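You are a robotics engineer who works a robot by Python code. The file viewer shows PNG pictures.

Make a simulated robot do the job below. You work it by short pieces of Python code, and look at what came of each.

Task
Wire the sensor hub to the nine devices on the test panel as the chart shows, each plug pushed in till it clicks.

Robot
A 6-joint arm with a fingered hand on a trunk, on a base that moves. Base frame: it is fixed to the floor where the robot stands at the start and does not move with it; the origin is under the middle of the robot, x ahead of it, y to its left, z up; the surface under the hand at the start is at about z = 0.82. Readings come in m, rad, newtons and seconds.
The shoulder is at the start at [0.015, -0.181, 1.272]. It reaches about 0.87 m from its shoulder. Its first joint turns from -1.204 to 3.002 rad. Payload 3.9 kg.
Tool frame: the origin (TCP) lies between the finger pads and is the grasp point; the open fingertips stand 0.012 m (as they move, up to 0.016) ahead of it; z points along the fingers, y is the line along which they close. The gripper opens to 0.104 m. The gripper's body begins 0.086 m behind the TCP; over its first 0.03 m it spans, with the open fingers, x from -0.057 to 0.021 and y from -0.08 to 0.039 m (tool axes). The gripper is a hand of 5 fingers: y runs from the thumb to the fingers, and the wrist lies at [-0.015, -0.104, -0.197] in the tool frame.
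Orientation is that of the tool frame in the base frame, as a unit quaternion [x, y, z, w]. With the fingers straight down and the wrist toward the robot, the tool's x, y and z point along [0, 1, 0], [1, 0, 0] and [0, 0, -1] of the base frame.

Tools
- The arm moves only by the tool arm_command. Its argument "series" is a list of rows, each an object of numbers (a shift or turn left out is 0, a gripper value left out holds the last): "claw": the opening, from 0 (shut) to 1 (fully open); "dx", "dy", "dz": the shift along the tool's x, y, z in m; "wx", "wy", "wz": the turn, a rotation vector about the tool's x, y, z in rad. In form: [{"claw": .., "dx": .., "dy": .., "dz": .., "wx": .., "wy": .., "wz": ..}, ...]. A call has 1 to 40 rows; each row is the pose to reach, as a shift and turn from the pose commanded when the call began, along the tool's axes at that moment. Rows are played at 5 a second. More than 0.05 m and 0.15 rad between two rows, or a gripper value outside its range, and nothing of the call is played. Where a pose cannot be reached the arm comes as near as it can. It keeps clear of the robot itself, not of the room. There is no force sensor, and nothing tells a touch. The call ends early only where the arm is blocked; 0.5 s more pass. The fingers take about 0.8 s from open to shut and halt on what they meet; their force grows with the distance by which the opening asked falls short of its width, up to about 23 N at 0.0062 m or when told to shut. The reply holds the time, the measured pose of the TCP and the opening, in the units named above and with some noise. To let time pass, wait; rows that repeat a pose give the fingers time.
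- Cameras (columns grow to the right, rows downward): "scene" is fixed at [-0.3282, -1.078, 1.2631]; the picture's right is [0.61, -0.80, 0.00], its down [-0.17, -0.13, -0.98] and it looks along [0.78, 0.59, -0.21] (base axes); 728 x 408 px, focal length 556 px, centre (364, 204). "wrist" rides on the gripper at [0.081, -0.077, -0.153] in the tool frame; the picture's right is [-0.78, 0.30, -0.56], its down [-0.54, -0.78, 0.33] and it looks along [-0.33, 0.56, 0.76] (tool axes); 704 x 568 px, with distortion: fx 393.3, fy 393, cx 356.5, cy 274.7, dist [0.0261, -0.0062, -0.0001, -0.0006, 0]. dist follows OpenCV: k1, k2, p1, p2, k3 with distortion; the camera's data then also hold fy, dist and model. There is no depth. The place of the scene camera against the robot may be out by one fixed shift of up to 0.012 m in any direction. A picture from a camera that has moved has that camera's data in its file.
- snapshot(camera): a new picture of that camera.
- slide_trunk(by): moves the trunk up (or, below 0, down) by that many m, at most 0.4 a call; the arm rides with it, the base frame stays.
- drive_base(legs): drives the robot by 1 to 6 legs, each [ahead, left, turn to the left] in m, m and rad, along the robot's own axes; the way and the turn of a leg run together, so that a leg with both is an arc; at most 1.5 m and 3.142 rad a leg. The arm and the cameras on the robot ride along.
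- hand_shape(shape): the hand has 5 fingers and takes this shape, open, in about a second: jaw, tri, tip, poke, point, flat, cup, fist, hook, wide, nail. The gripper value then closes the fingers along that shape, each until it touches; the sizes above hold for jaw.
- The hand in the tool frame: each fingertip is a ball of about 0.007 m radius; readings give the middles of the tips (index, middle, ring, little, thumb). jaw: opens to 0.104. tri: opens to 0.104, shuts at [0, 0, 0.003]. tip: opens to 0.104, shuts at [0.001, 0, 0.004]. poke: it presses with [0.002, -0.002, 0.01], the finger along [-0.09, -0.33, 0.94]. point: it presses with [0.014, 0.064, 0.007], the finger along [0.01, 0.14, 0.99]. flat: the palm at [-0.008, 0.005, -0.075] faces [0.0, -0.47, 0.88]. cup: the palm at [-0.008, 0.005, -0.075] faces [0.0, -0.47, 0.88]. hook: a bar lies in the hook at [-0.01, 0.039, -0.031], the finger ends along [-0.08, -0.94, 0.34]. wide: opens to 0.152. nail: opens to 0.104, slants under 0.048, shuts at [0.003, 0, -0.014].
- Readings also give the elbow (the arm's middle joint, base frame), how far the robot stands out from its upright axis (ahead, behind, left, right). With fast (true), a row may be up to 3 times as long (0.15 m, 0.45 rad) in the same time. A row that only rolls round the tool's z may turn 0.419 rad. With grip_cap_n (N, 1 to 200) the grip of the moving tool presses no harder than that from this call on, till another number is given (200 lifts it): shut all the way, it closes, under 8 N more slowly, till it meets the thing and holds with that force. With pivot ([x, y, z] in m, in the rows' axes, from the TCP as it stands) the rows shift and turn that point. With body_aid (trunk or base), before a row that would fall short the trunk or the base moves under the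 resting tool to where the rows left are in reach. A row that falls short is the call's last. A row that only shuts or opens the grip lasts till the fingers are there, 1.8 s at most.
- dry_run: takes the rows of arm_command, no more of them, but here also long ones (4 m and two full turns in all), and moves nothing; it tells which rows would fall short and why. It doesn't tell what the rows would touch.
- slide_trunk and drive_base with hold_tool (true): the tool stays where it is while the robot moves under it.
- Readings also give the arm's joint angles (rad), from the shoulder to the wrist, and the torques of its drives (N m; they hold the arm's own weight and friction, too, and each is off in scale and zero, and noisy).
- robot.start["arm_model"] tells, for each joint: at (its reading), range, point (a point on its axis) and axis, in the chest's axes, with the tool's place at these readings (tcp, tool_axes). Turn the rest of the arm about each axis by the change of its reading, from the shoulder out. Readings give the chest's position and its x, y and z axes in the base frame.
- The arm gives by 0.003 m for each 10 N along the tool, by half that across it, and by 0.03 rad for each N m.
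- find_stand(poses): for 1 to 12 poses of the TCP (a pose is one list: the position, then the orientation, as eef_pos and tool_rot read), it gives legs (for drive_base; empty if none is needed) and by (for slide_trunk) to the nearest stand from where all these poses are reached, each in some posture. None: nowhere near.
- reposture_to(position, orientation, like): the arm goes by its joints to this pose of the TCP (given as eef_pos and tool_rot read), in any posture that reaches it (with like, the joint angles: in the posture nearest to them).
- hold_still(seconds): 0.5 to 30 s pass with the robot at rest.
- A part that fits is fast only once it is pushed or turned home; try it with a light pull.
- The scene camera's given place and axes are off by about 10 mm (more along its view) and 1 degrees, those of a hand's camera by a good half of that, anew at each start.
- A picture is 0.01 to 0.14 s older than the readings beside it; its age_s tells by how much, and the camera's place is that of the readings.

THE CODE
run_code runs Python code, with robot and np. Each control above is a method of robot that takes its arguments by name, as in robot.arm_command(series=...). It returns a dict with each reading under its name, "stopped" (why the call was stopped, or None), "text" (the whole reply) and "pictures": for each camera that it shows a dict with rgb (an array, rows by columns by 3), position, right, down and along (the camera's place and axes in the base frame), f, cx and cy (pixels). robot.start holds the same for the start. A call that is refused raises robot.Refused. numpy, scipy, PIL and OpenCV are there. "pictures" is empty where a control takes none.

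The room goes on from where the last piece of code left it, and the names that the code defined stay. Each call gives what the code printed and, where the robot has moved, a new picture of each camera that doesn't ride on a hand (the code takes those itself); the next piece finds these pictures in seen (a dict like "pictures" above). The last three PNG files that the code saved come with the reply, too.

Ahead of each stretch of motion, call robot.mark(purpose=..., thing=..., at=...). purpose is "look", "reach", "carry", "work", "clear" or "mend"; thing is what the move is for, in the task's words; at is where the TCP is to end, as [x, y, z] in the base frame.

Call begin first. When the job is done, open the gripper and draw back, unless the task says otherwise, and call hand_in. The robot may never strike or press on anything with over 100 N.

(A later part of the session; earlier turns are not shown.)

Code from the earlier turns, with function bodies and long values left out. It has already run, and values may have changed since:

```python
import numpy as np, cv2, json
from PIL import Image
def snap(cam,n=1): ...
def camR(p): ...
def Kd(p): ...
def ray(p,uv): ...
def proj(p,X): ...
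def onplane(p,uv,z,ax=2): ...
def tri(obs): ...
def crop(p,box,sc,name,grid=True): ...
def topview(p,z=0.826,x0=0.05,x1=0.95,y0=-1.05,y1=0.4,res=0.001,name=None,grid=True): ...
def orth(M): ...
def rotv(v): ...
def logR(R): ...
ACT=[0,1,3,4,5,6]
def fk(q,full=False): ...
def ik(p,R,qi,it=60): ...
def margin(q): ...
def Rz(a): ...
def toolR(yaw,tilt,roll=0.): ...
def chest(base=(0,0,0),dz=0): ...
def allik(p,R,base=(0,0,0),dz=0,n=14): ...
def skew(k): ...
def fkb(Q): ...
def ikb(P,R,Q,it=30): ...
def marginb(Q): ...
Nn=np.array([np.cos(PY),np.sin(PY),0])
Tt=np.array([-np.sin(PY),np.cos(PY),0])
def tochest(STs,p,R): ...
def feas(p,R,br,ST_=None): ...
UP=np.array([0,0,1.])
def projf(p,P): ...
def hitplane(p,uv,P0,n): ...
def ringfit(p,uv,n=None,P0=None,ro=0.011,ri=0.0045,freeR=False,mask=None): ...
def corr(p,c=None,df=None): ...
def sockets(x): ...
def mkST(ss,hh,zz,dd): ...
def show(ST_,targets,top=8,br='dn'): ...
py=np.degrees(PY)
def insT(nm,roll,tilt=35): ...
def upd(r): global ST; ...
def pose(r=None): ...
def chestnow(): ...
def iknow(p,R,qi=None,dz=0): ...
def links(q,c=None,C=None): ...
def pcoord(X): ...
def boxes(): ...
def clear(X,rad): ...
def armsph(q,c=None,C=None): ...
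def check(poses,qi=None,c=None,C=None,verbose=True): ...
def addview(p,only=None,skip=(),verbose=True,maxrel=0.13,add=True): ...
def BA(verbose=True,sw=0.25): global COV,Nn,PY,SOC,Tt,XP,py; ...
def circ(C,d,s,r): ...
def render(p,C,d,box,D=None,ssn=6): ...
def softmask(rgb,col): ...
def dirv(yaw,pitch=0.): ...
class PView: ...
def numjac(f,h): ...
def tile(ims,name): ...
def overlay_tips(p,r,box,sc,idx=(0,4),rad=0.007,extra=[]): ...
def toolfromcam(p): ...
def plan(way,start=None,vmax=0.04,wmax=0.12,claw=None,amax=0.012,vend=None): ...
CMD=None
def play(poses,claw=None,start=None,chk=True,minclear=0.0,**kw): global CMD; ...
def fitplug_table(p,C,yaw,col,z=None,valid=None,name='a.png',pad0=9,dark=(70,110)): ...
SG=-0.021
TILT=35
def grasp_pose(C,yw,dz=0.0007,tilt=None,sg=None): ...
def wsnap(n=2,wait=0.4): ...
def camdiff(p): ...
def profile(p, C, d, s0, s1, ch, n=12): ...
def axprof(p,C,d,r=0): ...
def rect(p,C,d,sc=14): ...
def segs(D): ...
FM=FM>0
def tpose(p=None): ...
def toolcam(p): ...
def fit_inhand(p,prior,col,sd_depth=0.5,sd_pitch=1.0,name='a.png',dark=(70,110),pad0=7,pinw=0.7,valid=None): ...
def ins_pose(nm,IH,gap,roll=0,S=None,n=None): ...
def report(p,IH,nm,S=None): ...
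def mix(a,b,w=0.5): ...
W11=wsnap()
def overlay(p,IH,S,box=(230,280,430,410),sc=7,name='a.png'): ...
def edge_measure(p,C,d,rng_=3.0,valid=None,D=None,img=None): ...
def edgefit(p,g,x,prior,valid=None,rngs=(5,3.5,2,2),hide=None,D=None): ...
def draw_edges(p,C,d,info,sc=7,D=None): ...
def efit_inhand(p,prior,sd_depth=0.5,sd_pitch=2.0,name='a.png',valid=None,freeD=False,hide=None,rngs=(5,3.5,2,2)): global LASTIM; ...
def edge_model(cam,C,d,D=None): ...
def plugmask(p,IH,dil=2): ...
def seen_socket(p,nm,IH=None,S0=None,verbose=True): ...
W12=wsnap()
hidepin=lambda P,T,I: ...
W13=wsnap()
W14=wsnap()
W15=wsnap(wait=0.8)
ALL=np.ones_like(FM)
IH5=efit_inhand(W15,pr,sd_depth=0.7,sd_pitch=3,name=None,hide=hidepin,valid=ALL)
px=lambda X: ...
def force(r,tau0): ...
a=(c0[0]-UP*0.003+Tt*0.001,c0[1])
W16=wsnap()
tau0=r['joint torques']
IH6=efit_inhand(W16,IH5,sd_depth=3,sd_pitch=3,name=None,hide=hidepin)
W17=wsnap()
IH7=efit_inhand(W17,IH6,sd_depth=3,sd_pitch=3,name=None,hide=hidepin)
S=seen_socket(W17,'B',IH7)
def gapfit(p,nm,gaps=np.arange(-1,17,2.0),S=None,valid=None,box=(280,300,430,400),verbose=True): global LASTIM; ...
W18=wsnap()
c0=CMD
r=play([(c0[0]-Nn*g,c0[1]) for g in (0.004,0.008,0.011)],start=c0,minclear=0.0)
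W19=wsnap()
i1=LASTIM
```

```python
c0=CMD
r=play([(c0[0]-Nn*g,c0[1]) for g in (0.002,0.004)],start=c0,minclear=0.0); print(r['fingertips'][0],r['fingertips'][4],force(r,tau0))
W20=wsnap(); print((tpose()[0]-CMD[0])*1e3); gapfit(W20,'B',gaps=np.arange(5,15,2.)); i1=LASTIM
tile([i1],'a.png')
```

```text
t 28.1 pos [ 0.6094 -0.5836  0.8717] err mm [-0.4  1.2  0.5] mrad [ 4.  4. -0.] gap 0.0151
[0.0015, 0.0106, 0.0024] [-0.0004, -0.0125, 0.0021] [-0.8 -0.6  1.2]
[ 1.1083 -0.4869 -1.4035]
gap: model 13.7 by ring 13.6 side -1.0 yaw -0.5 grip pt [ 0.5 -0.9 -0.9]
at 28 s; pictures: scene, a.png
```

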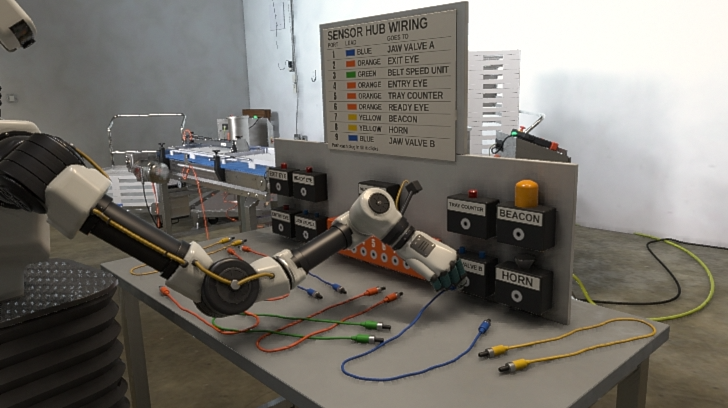

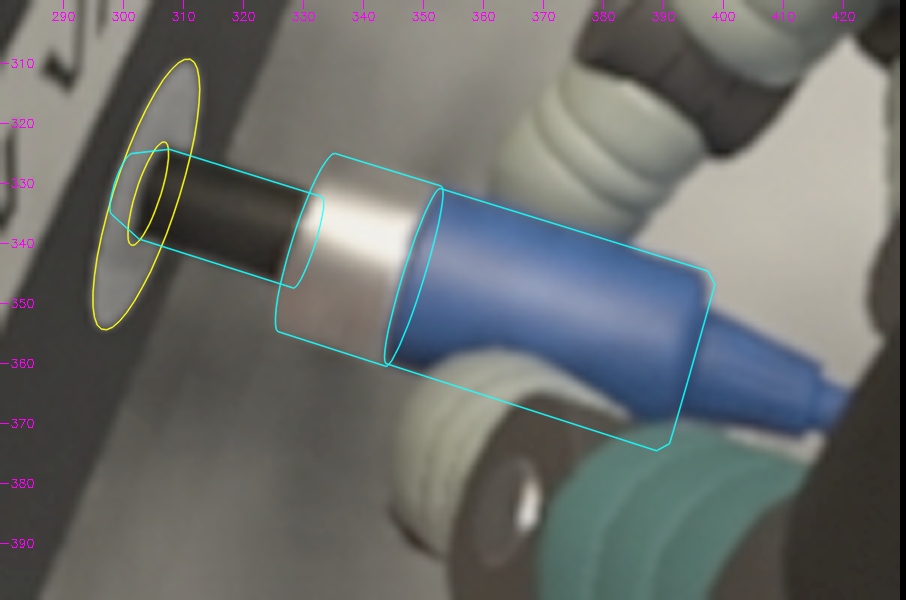

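```python
c0=CMD
r=play([(c0[0]+Nn*g-UP*0.0003,c0[1]) for g in (0.003,0.006,0.009,0.012,0.015,0.018,0.020)],start=c0,minclear=0.0,claw=0.0,grip_cap_n=200); print(r['fingertips'][0],r['fingertips'][4],force(r,tau0))
W21=wsnap(); print((tpose()[0]-CMD[0])*1e3); gapfit(W21,'B',gaps=np.arange(-1,9,1.5)); i1=LASTIM
tile([i1],'a.png')
```

```text
t 29.9 pos [ 0.6214 -0.5875  0.8734] err mm [-8.1  0.9  2.5] mrad [ 3. 12. -5.] gap 0.0138
[0.0021, 0.0108, 0.0031] [-0.0077, -0.0108, 0.001] [18.6 -2.  -2.1]
[-5.9574  0.39    2.2735]
gap: model 0.5 by ring 0.9 side 3.3 yaw 4.8 grip pt [-1.5 -3.5  2.9]
at 30 s; pictures: scene, a.png
```

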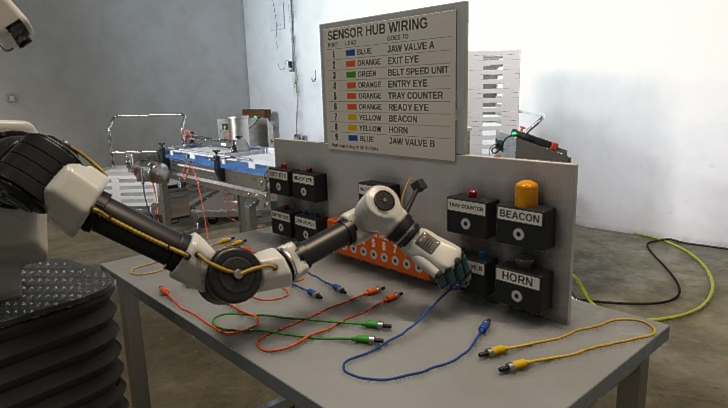

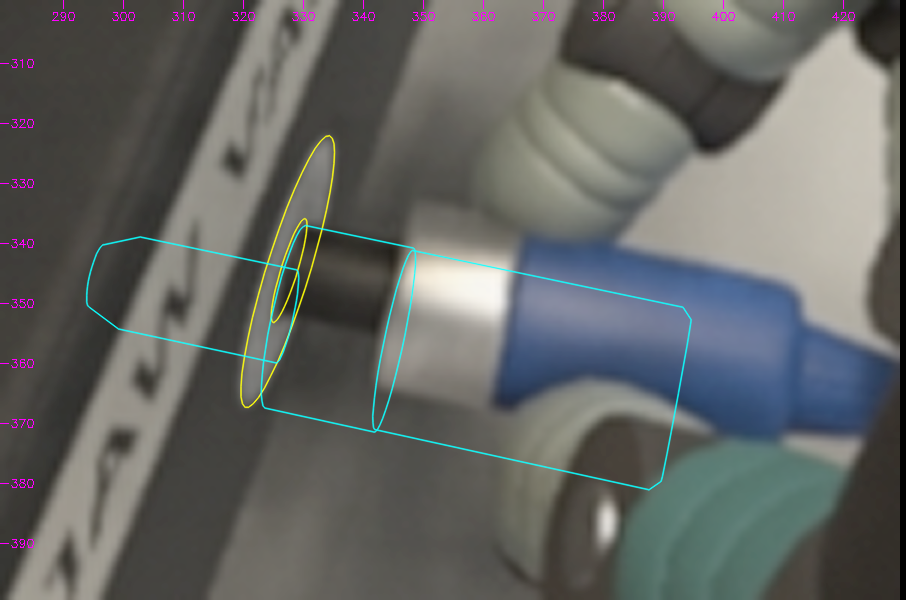

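```python
def colorinit(q,g,cands,col,valid,box=(270,300,440,400)):
    mc=softmask(q['rgb'][box[1]:box[3],box[0]:box[2]],col); v=valid[box[1]:box[3],box[0]:box[2]]; best=None
    for x in cands:
        a,b,c=render(q,*g(x),box,ssn=1); sc=((c*(mc-0.5)-b*(mc-0.3))*v).sum()
        if best is None or sc>best[0]: best=(sc,x)
    return np.array(best[1],float)
def gapfit(p,nm,col=None,gaps=np.arange(-2,19,1.5),S=None,valid=None,box=(280,300,430,400),verbose=True):
    q=corr(p); P,R=toolfromcam(p); valid=FM if valid is None else valid; col=col or COL
    S=SOC[nm] if S is None else S
    vv=S-q['position']; vv-=Nn*(vv@Nn); vv/=np.linalg.norm(vv); a=np.cross(Nn,vv)
    def g(x):
        d=Nn+a*np.radians(x[2])+vv*np.radians(x[3]); d/=np.linalg.norm(d); return S+Nn*0.004-d*(x[0]+4)*1e-3+a*x[1]*1e-3,d
    x=colorinit(q,g,[(g0,l0,y0,0) for g0 in gaps for l0 in (-1.5,0,1.5) for y0 in (-4,0,4)],col,valid)
    x,info=edgefit(q,g,x,lambda x:[x[2]/6,x[3]/3],valid,rngs=(3,2.5,2),hide=lambda P_,T,I:(I//2!=4)&((P_-S)@Nn<-0.004))
    C,d=g(x); IH=(R.T@(C-P),R.T@d)
    Sx=seen_socket(p,nm,IH,S0=S+a*x[1]*1e-3,verbose=False)
    gap=None if Sx is None else (Sx-C)@Nn*1e3
    if verbose: print('gap: model %.1f'%x[0],'by ring',None if gap is None else round(gap,1),'side %.1f yaw(left+) %.1f away %.1f'%(x[1],x[2],x[3]),'grip pt',((IH[0]+IH[1]*SG)*1e3).round(1))
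    global LASTIM; LASTIM=overlay(p,IH,S if Sx is None else Sx,box=box,sc=6,name=None); LASTIM=(255*(LASTIM/255.)**0.7).astype(np.uint8)
    return (x[0] if gap is None else gap),IH,x
COL='blue'
for W in (W13,W16,W17,W18,W19,W20,W21): gapfit(W,'B')
i1=LASTIM
c0=CMD
r=play([(c0[0]-Nn*0.003+Tt*0.001,c0[1]),(c0[0]-Nn*0.006+Tt*0.002,c0[1]),(c0[0]-Nn*0.006+Tt*0.003,c0[1])],start=c0,minclear=0.0,claw=0.0,grip_cap_n=14); print(r['fingertips'][0],r['fingertips'][4],force(r,tau0))
W22=wsnap(); print((tpose()[0]-CMD[0])*1e3); gapfit(W22,'B')
tile([i1,LASTIM],'a.png')
```

```text
gap: model 5.8 by ring 6.9 side 0.6 yaw(left+) 1.9 away -0.9 grip pt [-2.5 -0.1  3. ]
gap: model 8.1 by ring 7.0 side 0.7 yaw(left+) -0.0 away 0.3 grip pt [ 1.4 -0.3  0.4]
gap: model 7.8 by ring 6.5 side 0.2 yaw(left+) 1.7 away -2.0 grip pt [-0.3  0.1 -0.2]
gap: model 5.5 by ring 6.4 side -0.3 yaw(left+) 2.1 away -1.7 grip pt [-2.7  0.3 -0.6]
gap: model 7.5 by ring 6.8 side 0.2 yaw(left+) -0.9 away 0.2 grip pt [ 0.4 -0.3  0.1]
gap: model 13.5 by ring 13.4 side -1.3 yaw(left+) -0.6 away -1.4 grip pt [ 0.2 -0.5 -0.1]
gap: model 8.4 by ring 8.8 side -0.3 yaw(left+) 4.5 away -4.1 grip pt [-8.3  1.5 -1. ]
t 32.3 pos [ 0.6218 -0.5851  0.8738] err mm [-2.3 -0.7  2.9] mrad [-2.  7. -5.] gap 0.0128
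[0.0015, 0.0124, 0.0029] [-0.007, -0.0114, 0.0016] [ 4.9  4.  -1.6]
[-1.4991 -0.8014 -0.2643]
gap: model 8.7 by ring 8.0 side 0.7 yaw(left+) -0.5 away -6.5 grip pt [-7.5  1.2 -0.2]
at 32 s; pictures: scene, a.png
```

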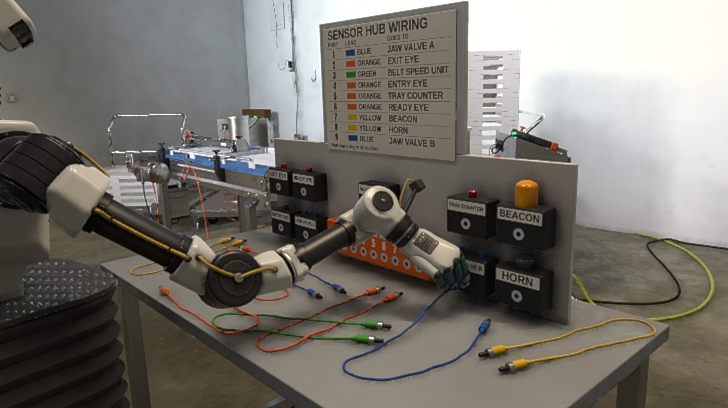

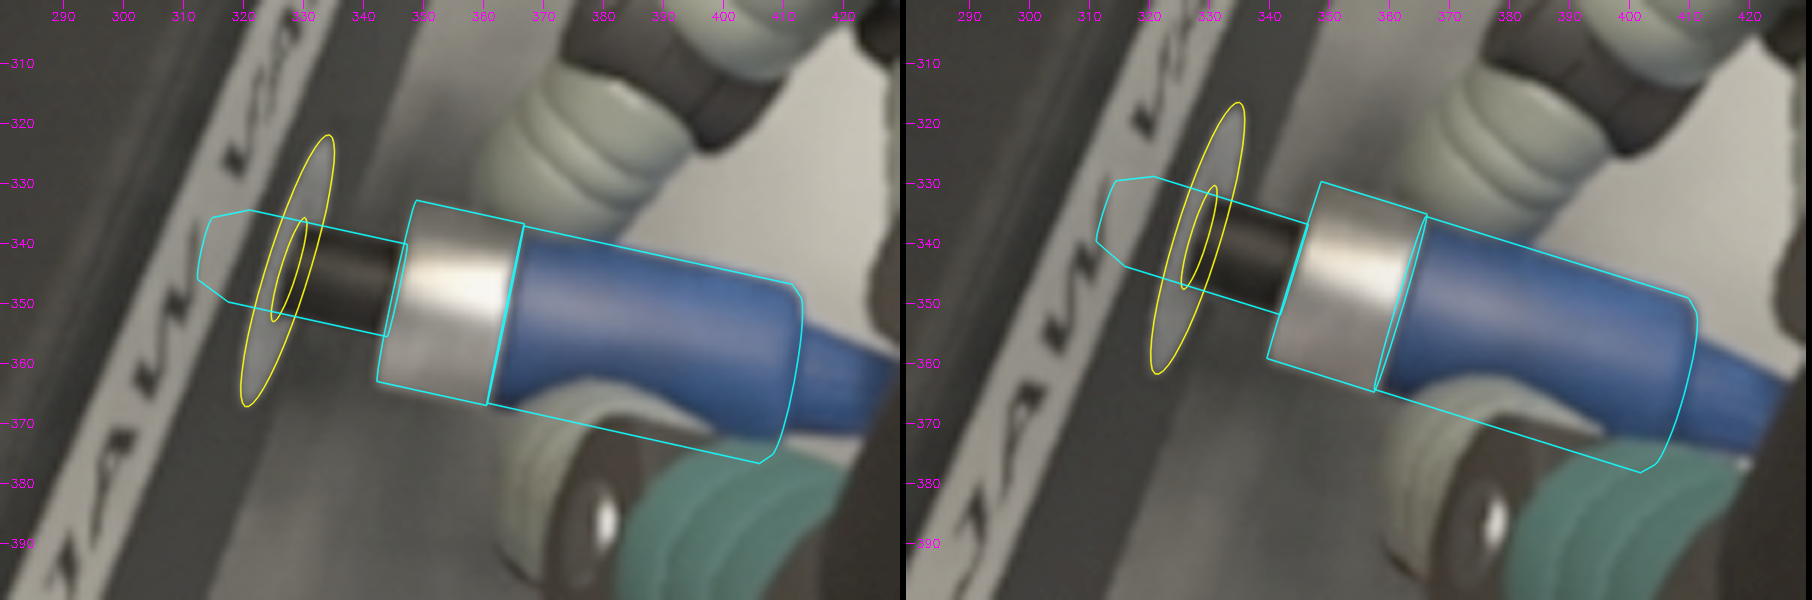

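```python
def tool_at(nm,s_tip,gap,up=0.,left=0.,roll=0,tilt=None,S=None,yaw=0.):
    """tool pose with the point between the fingertip centres at s_tip (m, from the collar front) on the socket axis"""
    R=toolR(py+yaw,TILT if tilt is None else tilt,roll); S=SOC[nm] if S is None else S; Rr=rotv(Nn*np.radians(roll))
    return S+Nn*(s_tip-gap)+Rr@(UP*up+Tt*left)-R@TIPR,R
TIPR=np.array([0.0015,0,0.0022])   # true place of the tip centres in the camera-based tool frame (about 2 mm higher than read)
robot.mark(purpose='mend',thing='blue plug into JAW VALVE B',at=tool_at('B',-0.042,0.008)[0].tolist())
c0=CMD; tg=tool_at('B',-0.043,0.008)
off=np.array([0.001,0.0,-0.0012])  # free-air offset of the measured pose against my commanded one
tgc=(tg[0]-off,c0[1])
ps=[(c0[0]-Nn*0.003-Tt*0.001,c0[1]),(c0[0]-Nn*0.005-Tt*0.002,c0[1])]; ps+=plan([tgc],start=ps[-1],vmax=0.01,amax=0.005)
r=play(ps,start=c0,minclear=0.0,claw=0.24); print(r['fingertips'][0],r['fingertips'][4],r['joint torques'])
W23=wsnap(); print((tpose()[0]-tg[0])*1e3); gapfit(W23,'B',valid=ALL,box=(250,290,430,400))
tile([LASTIM],'a.png')
```

```text
t 34.0 pos [ 0.5915 -0.5784  0.8716] err mm [-0.2  1.8 -1.1] mrad [-0.  7.  2.] gap 0.0255
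[0.0001, 0.0197, 0.0041] [-0.0005, -0.0201, 0.0032] [14.78, 7.89, -0.03, 5.59, -1.22, 0.6, -0.16]
[-0.8424  0.2983 -1.0455]
gap: model 9.8 by ring 8.9 side -0.6 yaw(left+) -0.4 away -1.1 grip pt [19.5  0.7 13.3]
at 34 s; pictures: scene, a.png
```

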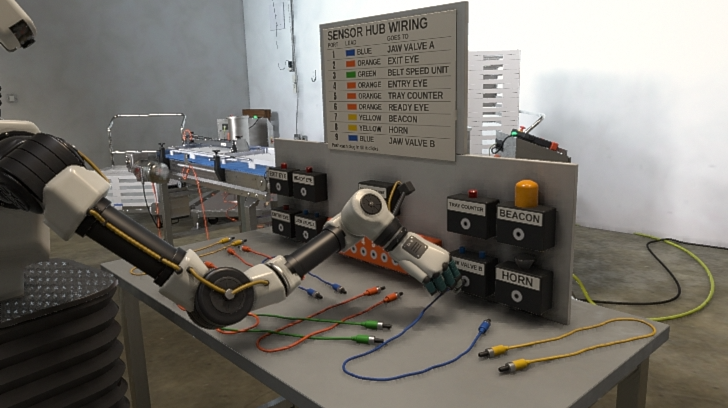

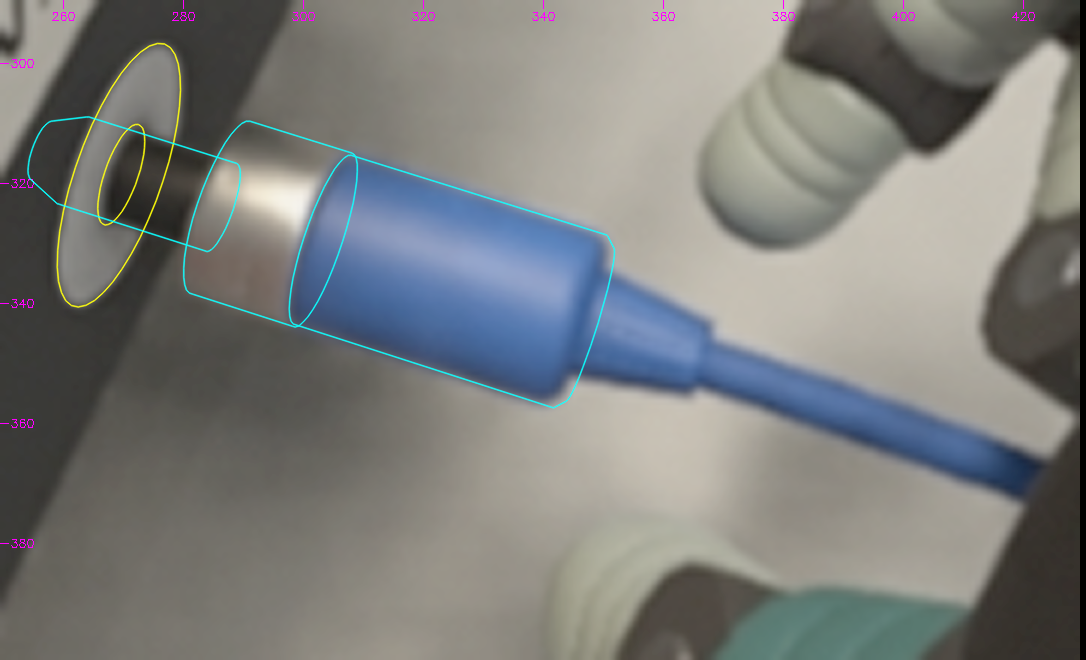

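```python
robot.mark(purpose='work',thing='blue plug into JAW VALVE B',at=tool_at('B',-0.036,0.0)[0].tolist())
c0=CMD; a=(c0[0]+Nn*0.003+UP*0.0008,c0[1])
r=play([a,a,a],start=c0,minclear=0.0,claw=0.0,grip_cap_n=8); print(r['fingertips'][0],r['fingertips'][4],r['joint torques']); tau0=r['joint torques']
W24=wsnap(); print((tpose()[0]-CMD[0])*1e3); gapfit(W24,'B',box=(250,290,430,400)); i1=LASTIM
r=play([(a[0]+Nn*g,a[1]) for g in (0.003,0.006,0.009)],start=a,minclear=0.0); print(r['fingertips'][0],r['fingertips'][4],force(r,tau0))
W25=wsnap(); print((tpose()[0]-CMD[0])*1e3); gapfit(W25,'B',box=(250,290,430,400))
tile([i1,LASTIM],'a.png')
```

```text
t 35.1 pos [ 0.5949 -0.5781  0.8739] err mm [0.3 2.6 0.4] mrad [0. 4. 0.] gap 0.0025
[0.0011, 0.0095, 0.0039] [0.0, -0.0099, 0.0024] [14.63, 7.5, -0.16, 5.46, -1.24, 0.5, -0.18]
[ 1.7652 -0.1761 -0.8732]
gap: model 8.0 by ring 8.9 side -0.8 yaw(left+) -2.4 away 0.6 grip pt [16.2 -0.7 13.1]
t 36.0 pos [ 0.5979 -0.5818  0.875 ] err mm [-5.6  0.5  1.5] mrad [ 0. 15. -4.] gap 0.0014
[0.0012, 0.005, 0.0038] [-0.0011, -0.0088, 0.002] [10.5  2.6 -0.8]
[-6.0898  0.9514  0.9481]
gap: model 10.0 by ring 9.1 side -0.5 yaw(left+) -3.1 away 0.3 grip pt [12.4 -1.8 13.3]
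at 36 s; pictures: scene
```

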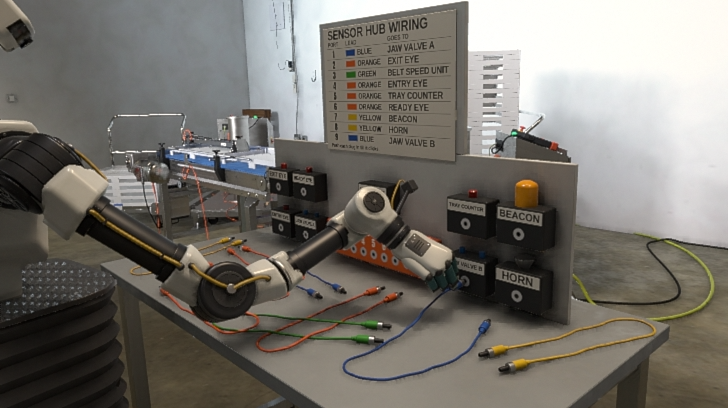

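```python
def tile(ims,name,maxw=1900):
    H=max(i.shape[0] for i in ims); im=np.concatenate([np.pad(i,((0,H-i.shape[0]),(0,6),(0,0))) for i in ims],1)
    if im.shape[1]>maxw: im=cv2.resize(im,None,fx=maxw/im.shape[1],fy=maxw/im.shape[1],interpolation=cv2.INTER_AREA)
    Image.fromarray(im).save(name)
tile([i1,LASTIM],'a.png')
```

```text
at 36 s; pictures: a.png
```

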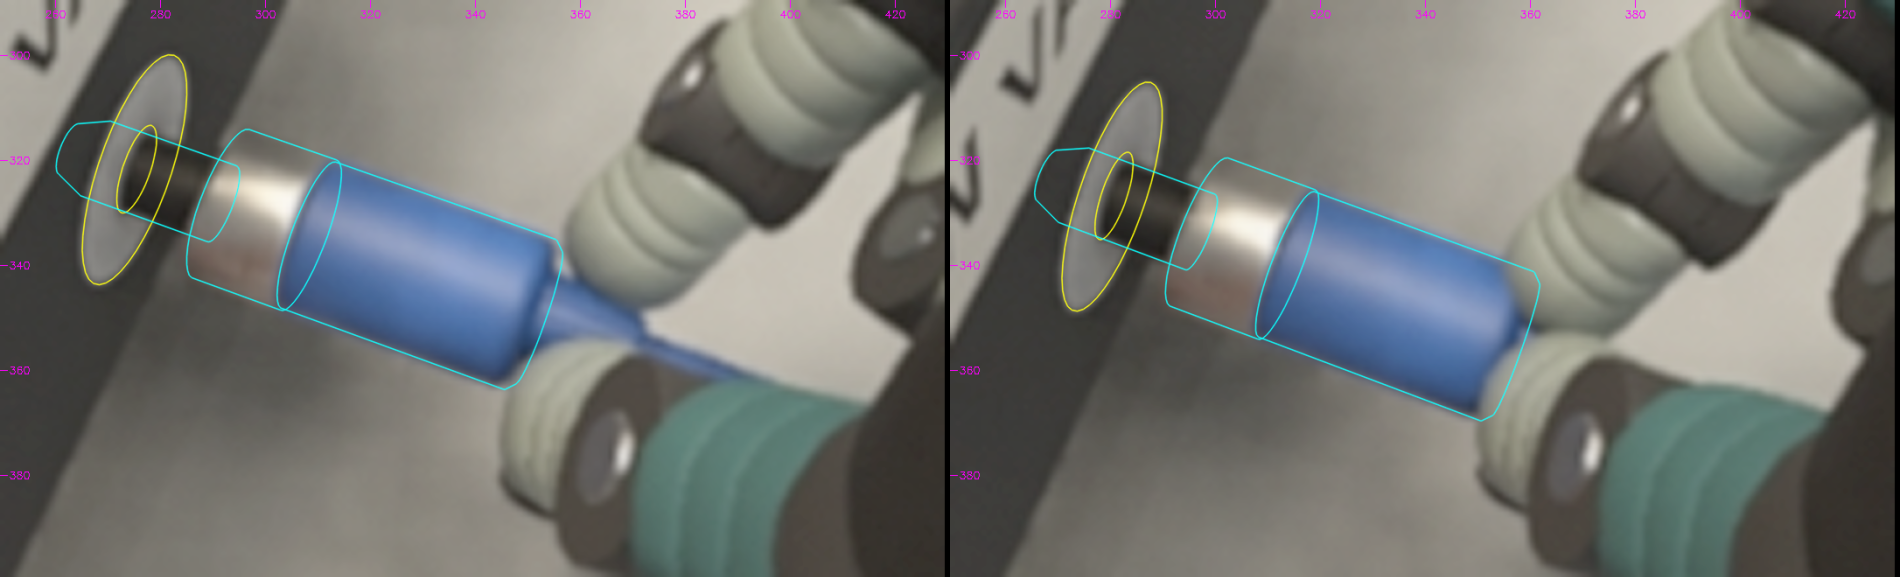

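```python
c0=CMD
r=play([(c0[0]-Tt*0.001+Nn*0.001,c0[1]),(c0[0]-Tt*0.002+Nn*0.002,c0[1]),(c0[0]-Tt*0.0028+Nn*0.003,c0[1])],start=c0,minclear=0.0); print(r['fingertips'][0],r['fingertips'][4],force(r,tau0))
W26=wsnap(); print((tpose()[0]-CMD[0])*1e3); gapfit(W26,'B',box=(250,290,430,400))
tile([LASTIM],'a.png')
```

```text
t 37.0 pos [ 0.5989 -0.5838  0.8756] err mm [-7.   1.8  2.1] mrad [ 0. 15. -4.] gap 0.0021
[0.0021, 0.0047, 0.0038] [-0.0021, -0.01, 0.002] [17.4 -1.2 -2.5]
[-5.5518  1.0489  0.3739]
gap: model 7.6 by ring 8.3 side 0.1 yaw(left+) -1.2 away -2.5 grip pt [11.1 -3.2 13.1]
at 37 s; pictures: scene, a.png
```

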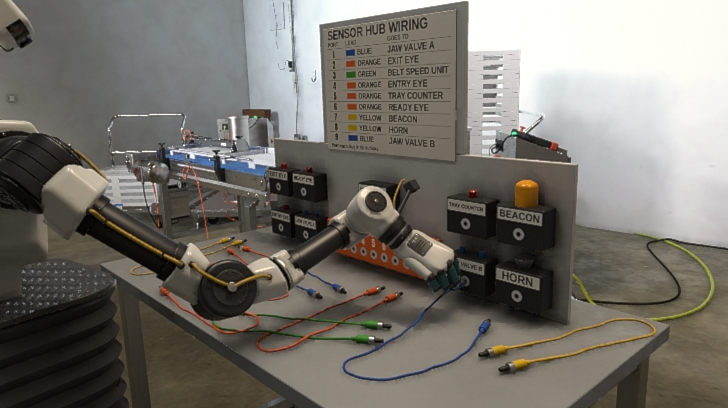

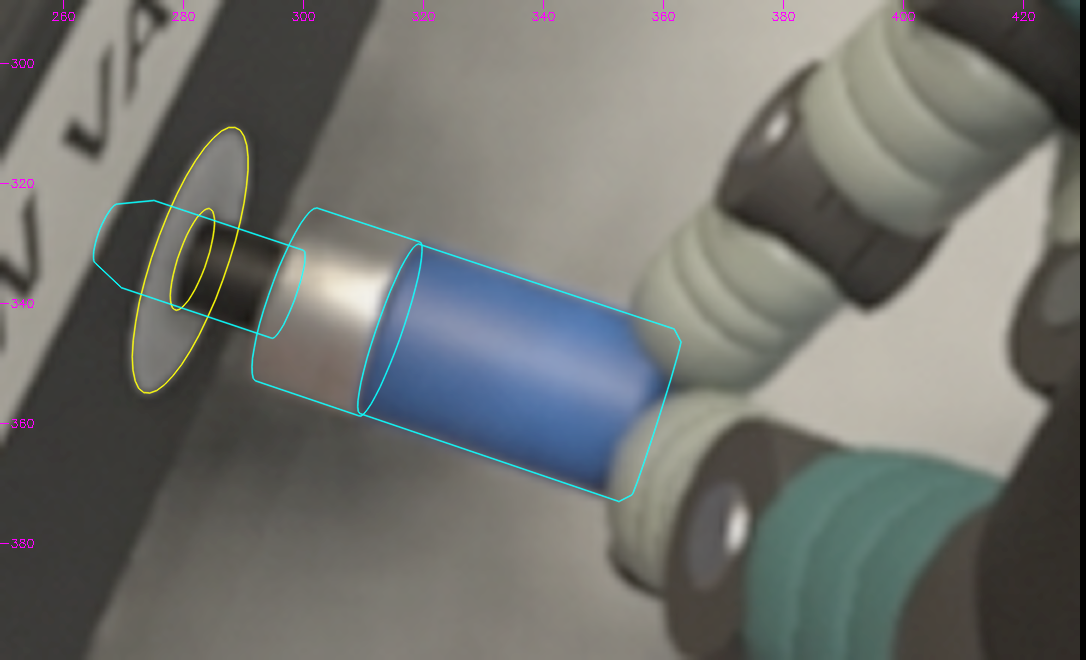

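```python
c0=CMD
r=play([(c0[0]+UP*0.0008-Tt*0.0003,c0[1]),(c0[0]+UP*0.0016-Tt*0.0006,c0[1])],start=c0,minclear=0.0); print(r['fingertips'][0],r['fingertips'][4],force(r,tau0))
W27=wsnap(); print((tpose()[0]-CMD[0])*1e3); gapfit(W27,'B',box=(250,290,430,400))
tile([LASTIM],'a.png')
```

```text
t 37.8 pos [ 0.6032 -0.5855  0.8792] err mm [-2.6  0.7  4.1] mrad [2. 9. 1.] gap 0.0021
[0.0019, 0.0026, 0.0029] [-0.0046, -0.0087, 0.0016] [ 7.8  1.2 -2.7]
[-2.5825  0.9727  1.5477]
gap: model 8.9 by ring 8.3 side 0.5 yaw(left+) -1.4 away -1.9 grip pt [ 6.1 -4.  13.2]
at 38 s; pictures: scene, a.png
```

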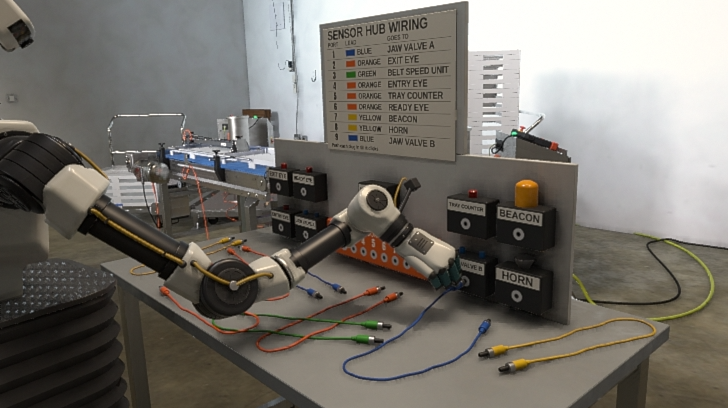

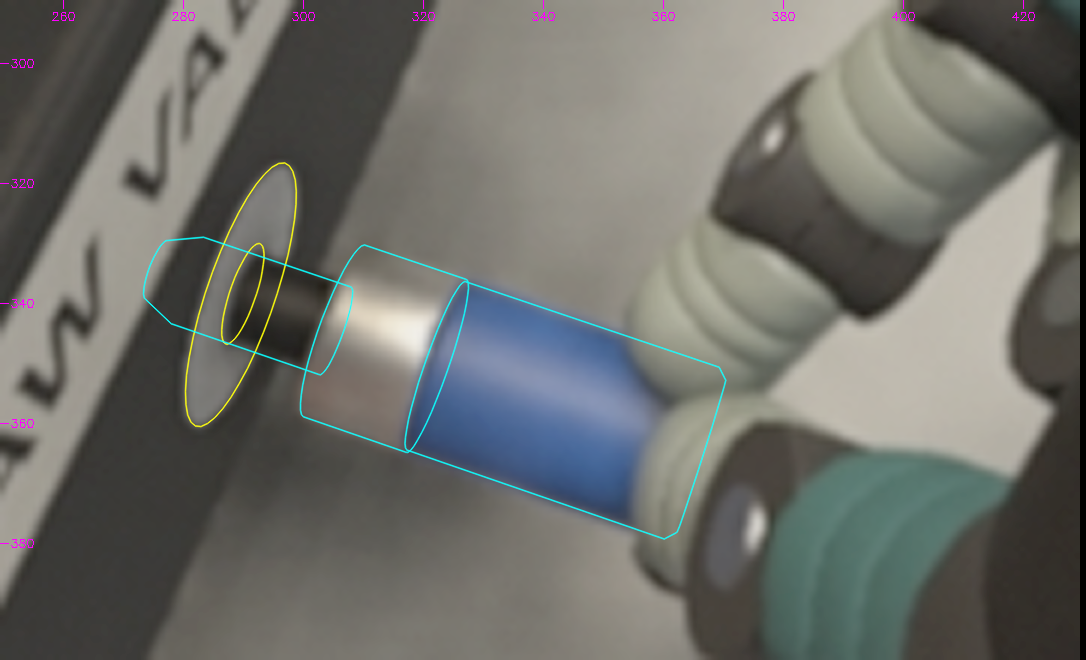

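```python
robot.mark(purpose='mend',thing='blue plug into JAW VALVE B',at=tool_at('B',-0.041,0.008)[0].tolist())
c0=CMD; a2=(a[0]-UP*0.003-Tt*0.001,a[1])
ps=[(c0[0]-Nn*0.006,c0[1]),(a2[0]-Nn*0.002+UP*0.003,c0[1]),(a2[0]-Nn*0.001,c0[1]),a2]
r=play(ps,start=c0,minclear=0.0,claw=0.15)
r=play([a2,a2],start=a2,minclear=0.0,claw=0.0,grip_cap_n=6); print(r['fingertips'][0],r['fingertips'][4],r['joint torques']); tau0=r['joint torques']
W28=wsnap(wait=0.8); print((tpose()[0]-CMD[0])*1e3); gapfit(W28,'B',box=(250,290,430,400)); i1=LASTIM
tile([LASTIM],'a.png')
```

```text
t 39.1 pos [ 0.5936 -0.5821  0.8698] err mm [-0.9 -0.4 -0.7] mrad [0. 7. 1.] gap 0.0164
t 40.6 pos [ 0.5933 -0.5822  0.8699] err mm [-1.2 -0.5 -0.6] mrad [0. 9. 0.] gap 0.0024
[0.0012, 0.0089, 0.0039] [-0.0002, -0.0089, 0.0033] [14.72, 7.46, 0.09, 6.16, -1.25, 0.66, -0.09]
[-0.3524 -0.5368 -1.8091]
gap: model 9.0 by ring 8.3 side -0.6 yaw(left+) -0.3 away -1.8 grip pt [18.7 -1.  11.2]
at 41 s; pictures: scene, a.png
```

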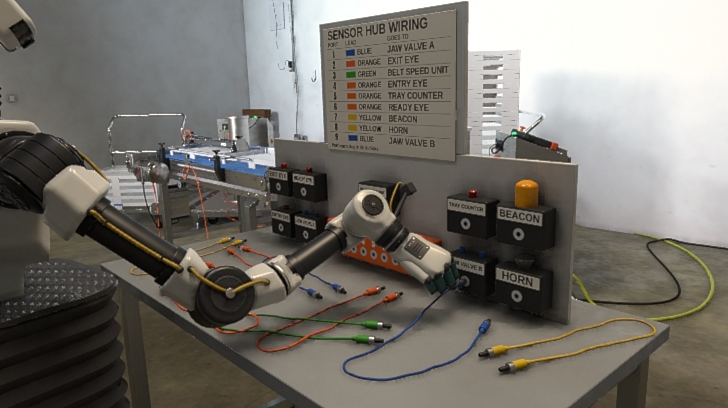

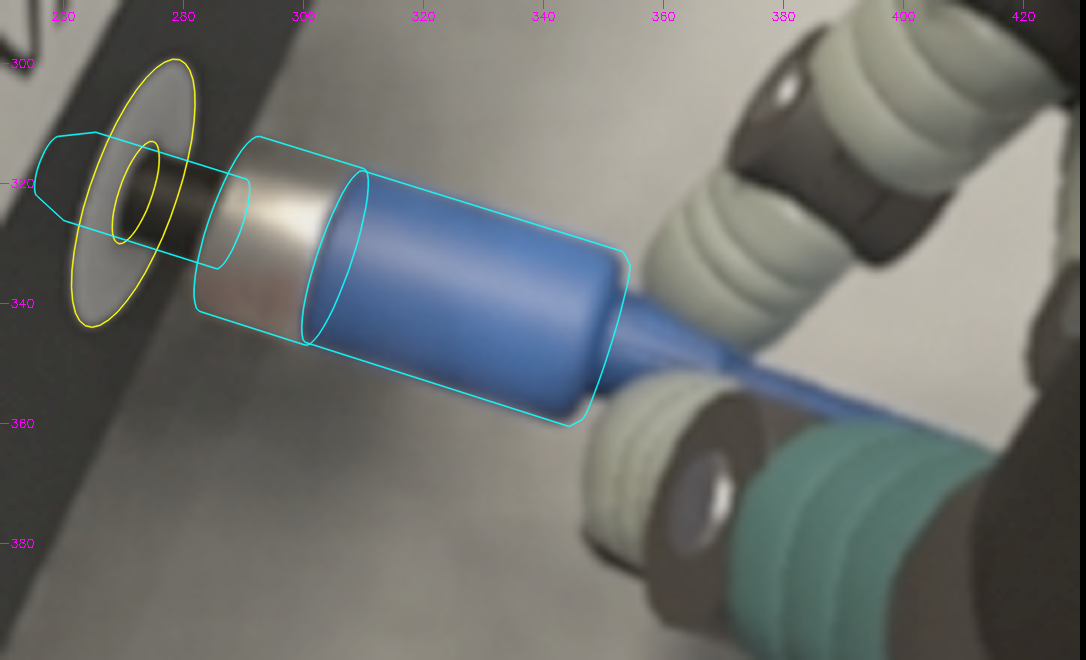

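```python
robot.mark(purpose='work',thing='blue plug into JAW VALVE B',at=tool_at('B',-0.036,0.0)[0].tolist())
r=play([(a2[0]+Nn*g-UP*0.12*max(0,g-0.003),a2[1]) for g in (0.003,0.006,0.009,0.012)],start=a2,minclear=0.0); print(r['fingertips'][0],r['fingertips'][4],force(r,tau0))
W29=wsnap(); print((tpose()[0]-CMD[0])*1e3); gapfit(W29,'B',box=(250,290,430,400))
tile([LASTIM],'a.png')
```

```text
t 42.3 pos [ 0.5991 -0.5839  0.8701] err mm [-7.2 -0.   0.7] mrad [ 2. 15. -3.] gap 0.0022
[0.0013, 0.0088, 0.0042] [-0.0039, -0.009, 0.0027] [15.3 -0.9 -1.4]
[-4.9341  0.2376 -0.5389]
gap: model 7.0 by ring 8.2 side 0.2 yaw(left+) 0.2 away -1.5 grip pt [14.2 -1.7  8.2]
at 43 s; pictures: scene, a.png
```

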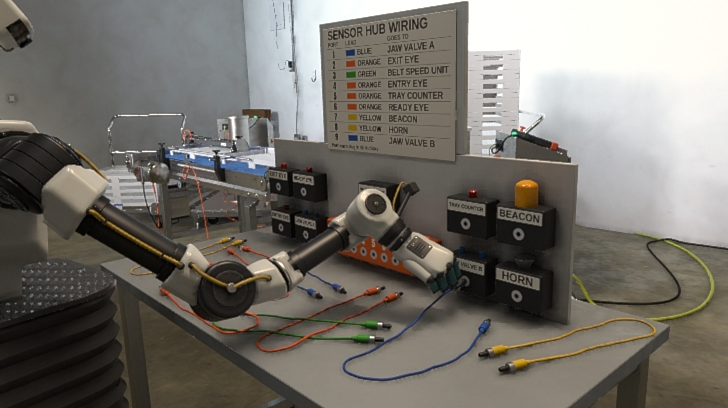

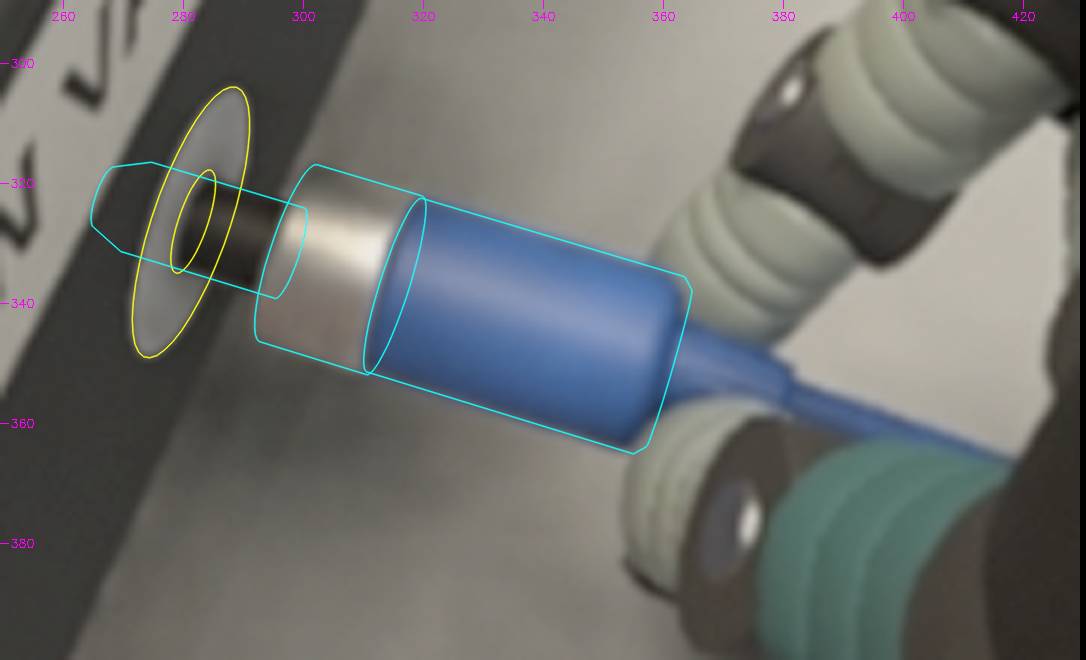

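```python
c0=CMD
r=play([(c0[0]+Nn*g-UP*0.05*g,c0[1]) for g in (0.002,0.004)],start=c0,minclear=0.0); print(r['fingertips'][0],r['fingertips'][4],force(r,tau0))
W30=wsnap(); print((tpose()[0]-CMD[0])*1e3); gapfit(W30,'B',box=(250,290,430,400))
tile([LASTIM],'a.png')
```

```text
t 46.6 pos [ 0.6002 -0.5851  0.8703] err mm [-10.   -0.5   1.1] mrad [ 3. 17. -5.] gap 0.0023
[0.0013, 0.0088, 0.0042] [-0.0039, -0.009, 0.0027] [21.3 -1.4 -1.3]
[-8.5819  0.0666  0.1027]
gap: model 7.4 by ring 7.9 side 0.1 yaw(left+) 0.9 away -1.6 grip pt [13.4 -2.1  8. ]
at 47 s; pictures: scene, a.png
```

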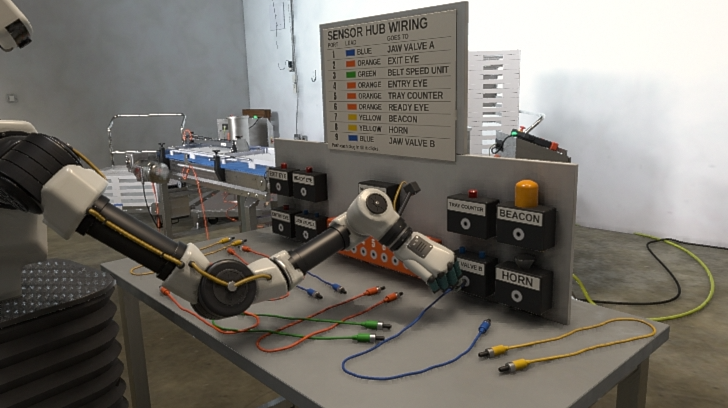

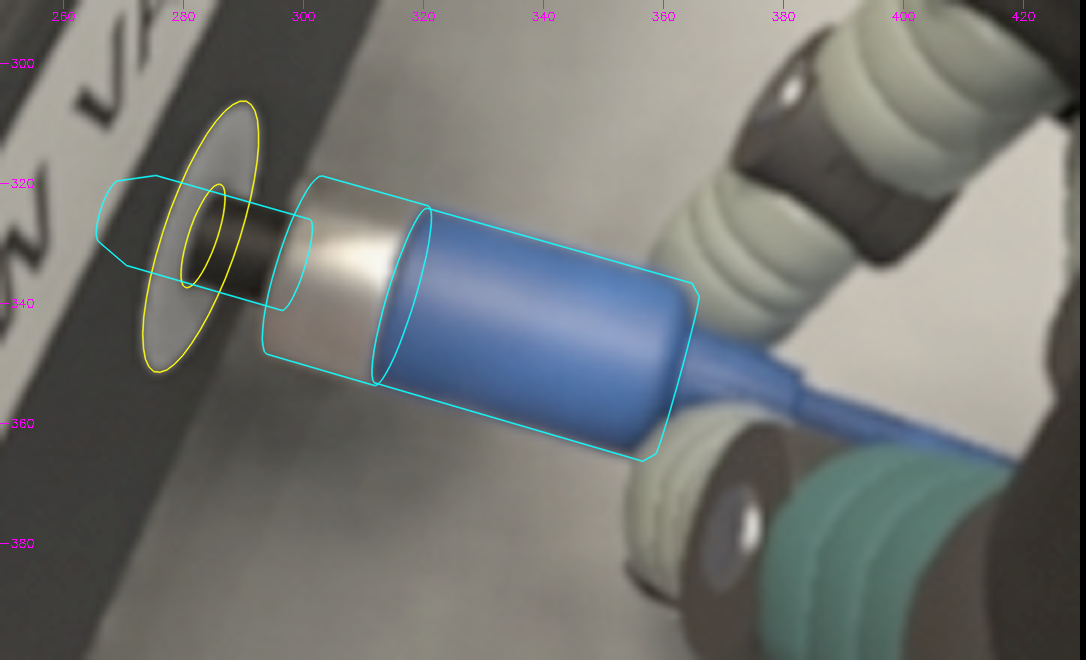

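```python
c0=CMD
ang=np.arange(1,9)*np.pi/4
ps=[(c0[0]+0.0018*(UP*np.sin(t_)+Tt*np.cos(t_))*min(1,(k+1)/2),c0[1]) for k,t_ in enumerate(ang)]+[c0]
r=play(ps,start=c0,minclear=0.0); print(r['fingertips'][0],r['fingertips'][4],force(r,tau0))
W31=wsnap(); print((tpose()[0]-CMD[0])*1e3); gapfit(W31,'B',box=(250,290,430,400))
tile([LASTIM],'a.png')
```

```text
t 52.3 pos [ 0.6008 -0.5843  0.87  ] err mm [-9.4  0.3  0.8] mrad [-0. 17. -8.] gap 0.0029
[0.0013, 0.0088, 0.0042] [-0.0039, -0.009, 0.0027] [23.3 -0.1 -1.5]
[-8.3518 -0.2483  0.7692]
gap: model 7.6 by ring 7.5 side -0.2 yaw(left+) 1.6 away -1.3 grip pt [12.9 -1.8  7.9]
at 53 s; pictures: scene, a.png
```

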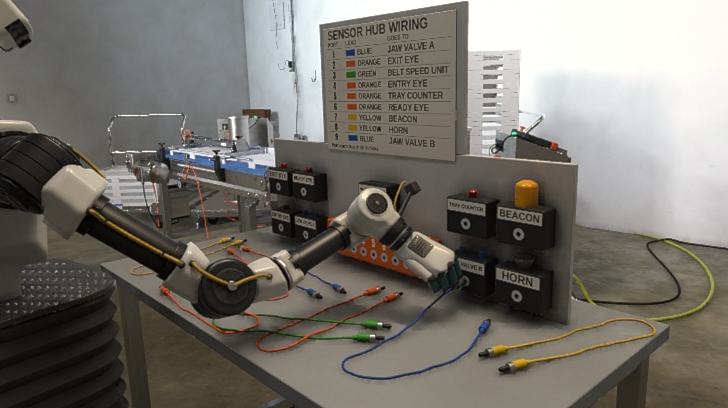

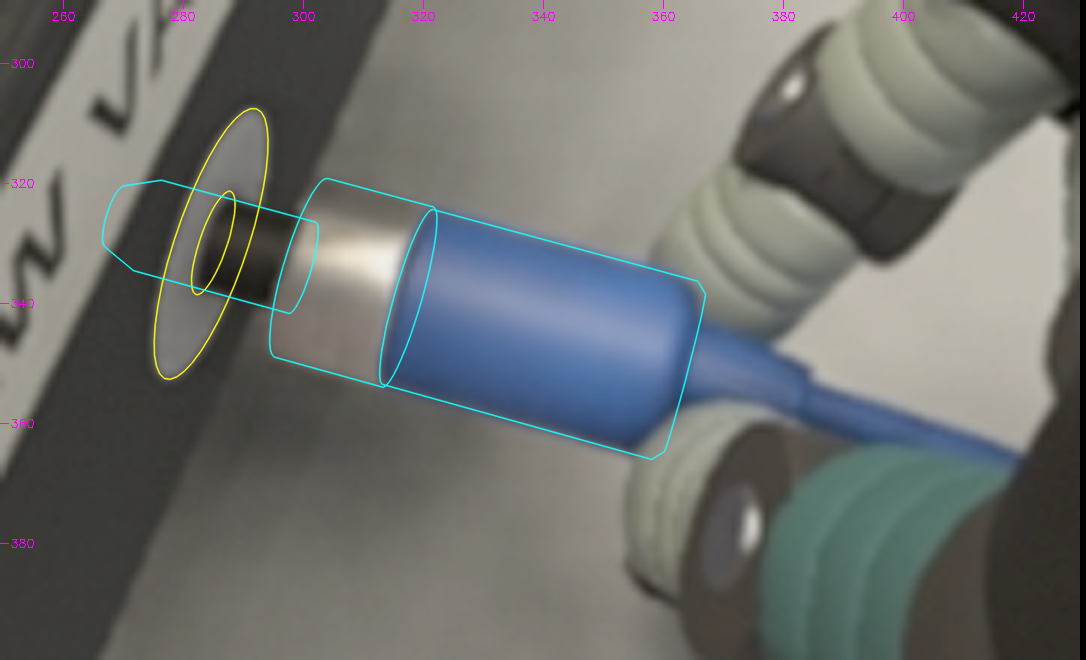

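```python
c0=CMD
r=play([(c0[0]+Nn*g+Tt*0.15*g,c0[1]) for g in (0.002,0.004)],start=c0,minclear=0.0); print(r['fingertips'][0],r['fingertips'][4],force(r,tau0))
W32=wsnap(); print((tpose()[0]-CMD[0])*1e3); gapfit(W32,'B',box=(250,290,430,400))
tile([LASTIM],'a.png')
```

```text
t 56.9 pos [ 0.6087 -0.5838  0.8686] err mm [-5.5  0.9 -0.6] mrad [ 4. 14. -3.] gap 0.0025
[0.0008, 0.0108, 0.0041] [-0.0097, -0.0092, 0.0013] [14.   1.4 -1. ]
[-3.8422  0.6756 -1.1247]
gap: model 6.9 by ring 6.7 side 0.4 yaw(left+) -0.6 away 0.0 grip pt [ 7.4 -1.3  2.3]
at 57 s; pictures: scene, a.png
```

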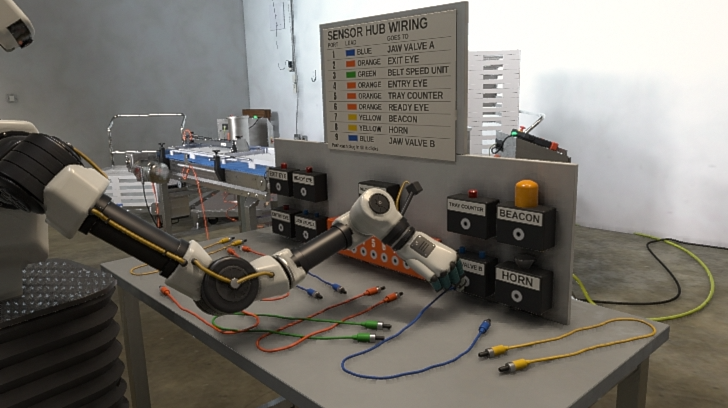

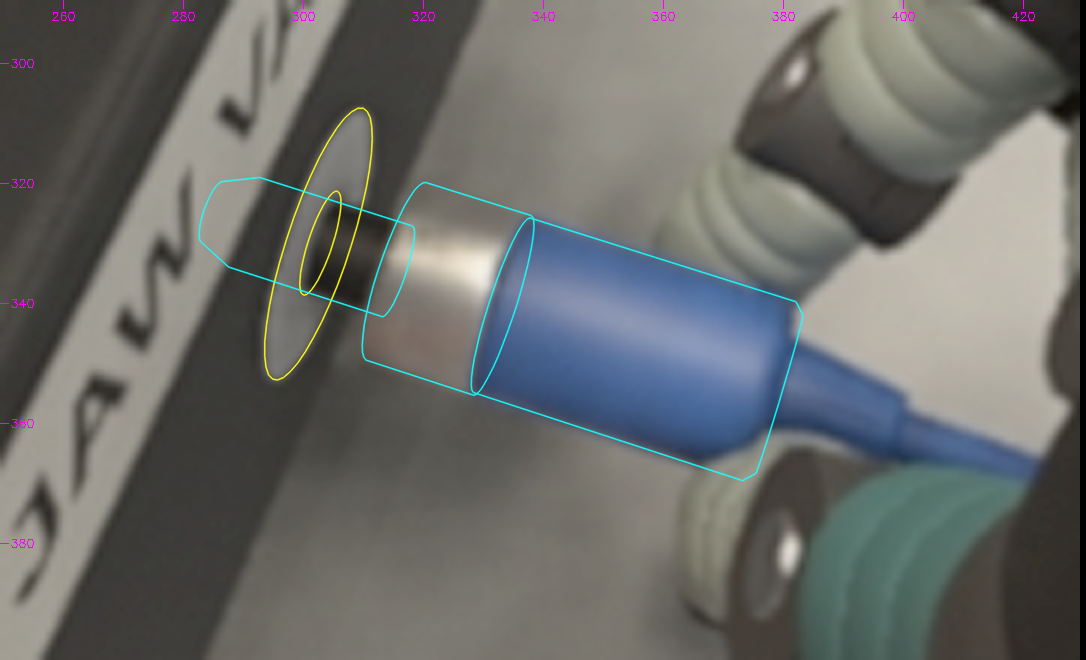

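```python
c0=CMD; a3=(a2[0]+Nn*0.0016+UP*0.0008,a2[1])
ps=[(c0[0]-Nn*0.007,c0[1]),(a3[0]+Nn*0.004,c0[1]),a3]
r=play(ps,start=c0,minclear=0.0,claw=[0.1,0.1,0.1])
r=play([a3,a3],start=a3,minclear=0.0,claw=0.0,grip_cap_n=10); print(r['fingertips'][0],r['fingertips'][4],r['joint torques']); tau0=r['joint torques']
W33=wsnap(wait=0.8); print((tpose()[0]-CMD[0])*1e3); gapfit(W33,'B',box=(250,290,430,400)); i1=LASTIM
tile([LASTIM],'a.png')
```

```text
t 59.5 pos [ 0.5963 -0.5798  0.8707] err mm [ 0.3  2.2 -0.6] mrad [-1.  4.  2.] gap 0.0109
t 61.0 pos [ 0.5972 -0.5808  0.8713] err mm [1.2 1.2 0. ] mrad [2. 9. 1.] gap 0.0013
[0.0023, 0.0078, 0.004] [-0.0001, -0.0086, 0.0028] [15.5, 7.47, -0.28, 6.67, -1.13, 0.94, -0.06]
[ 1.1169  0.6493 -1.1977]
gap: model 6.7 by ring 6.6 side -0.4 yaw(left+) -0.0 away 2.4 grip pt [18.7 -0.6 10.2]
at 61 s; pictures: scene, a.png
```

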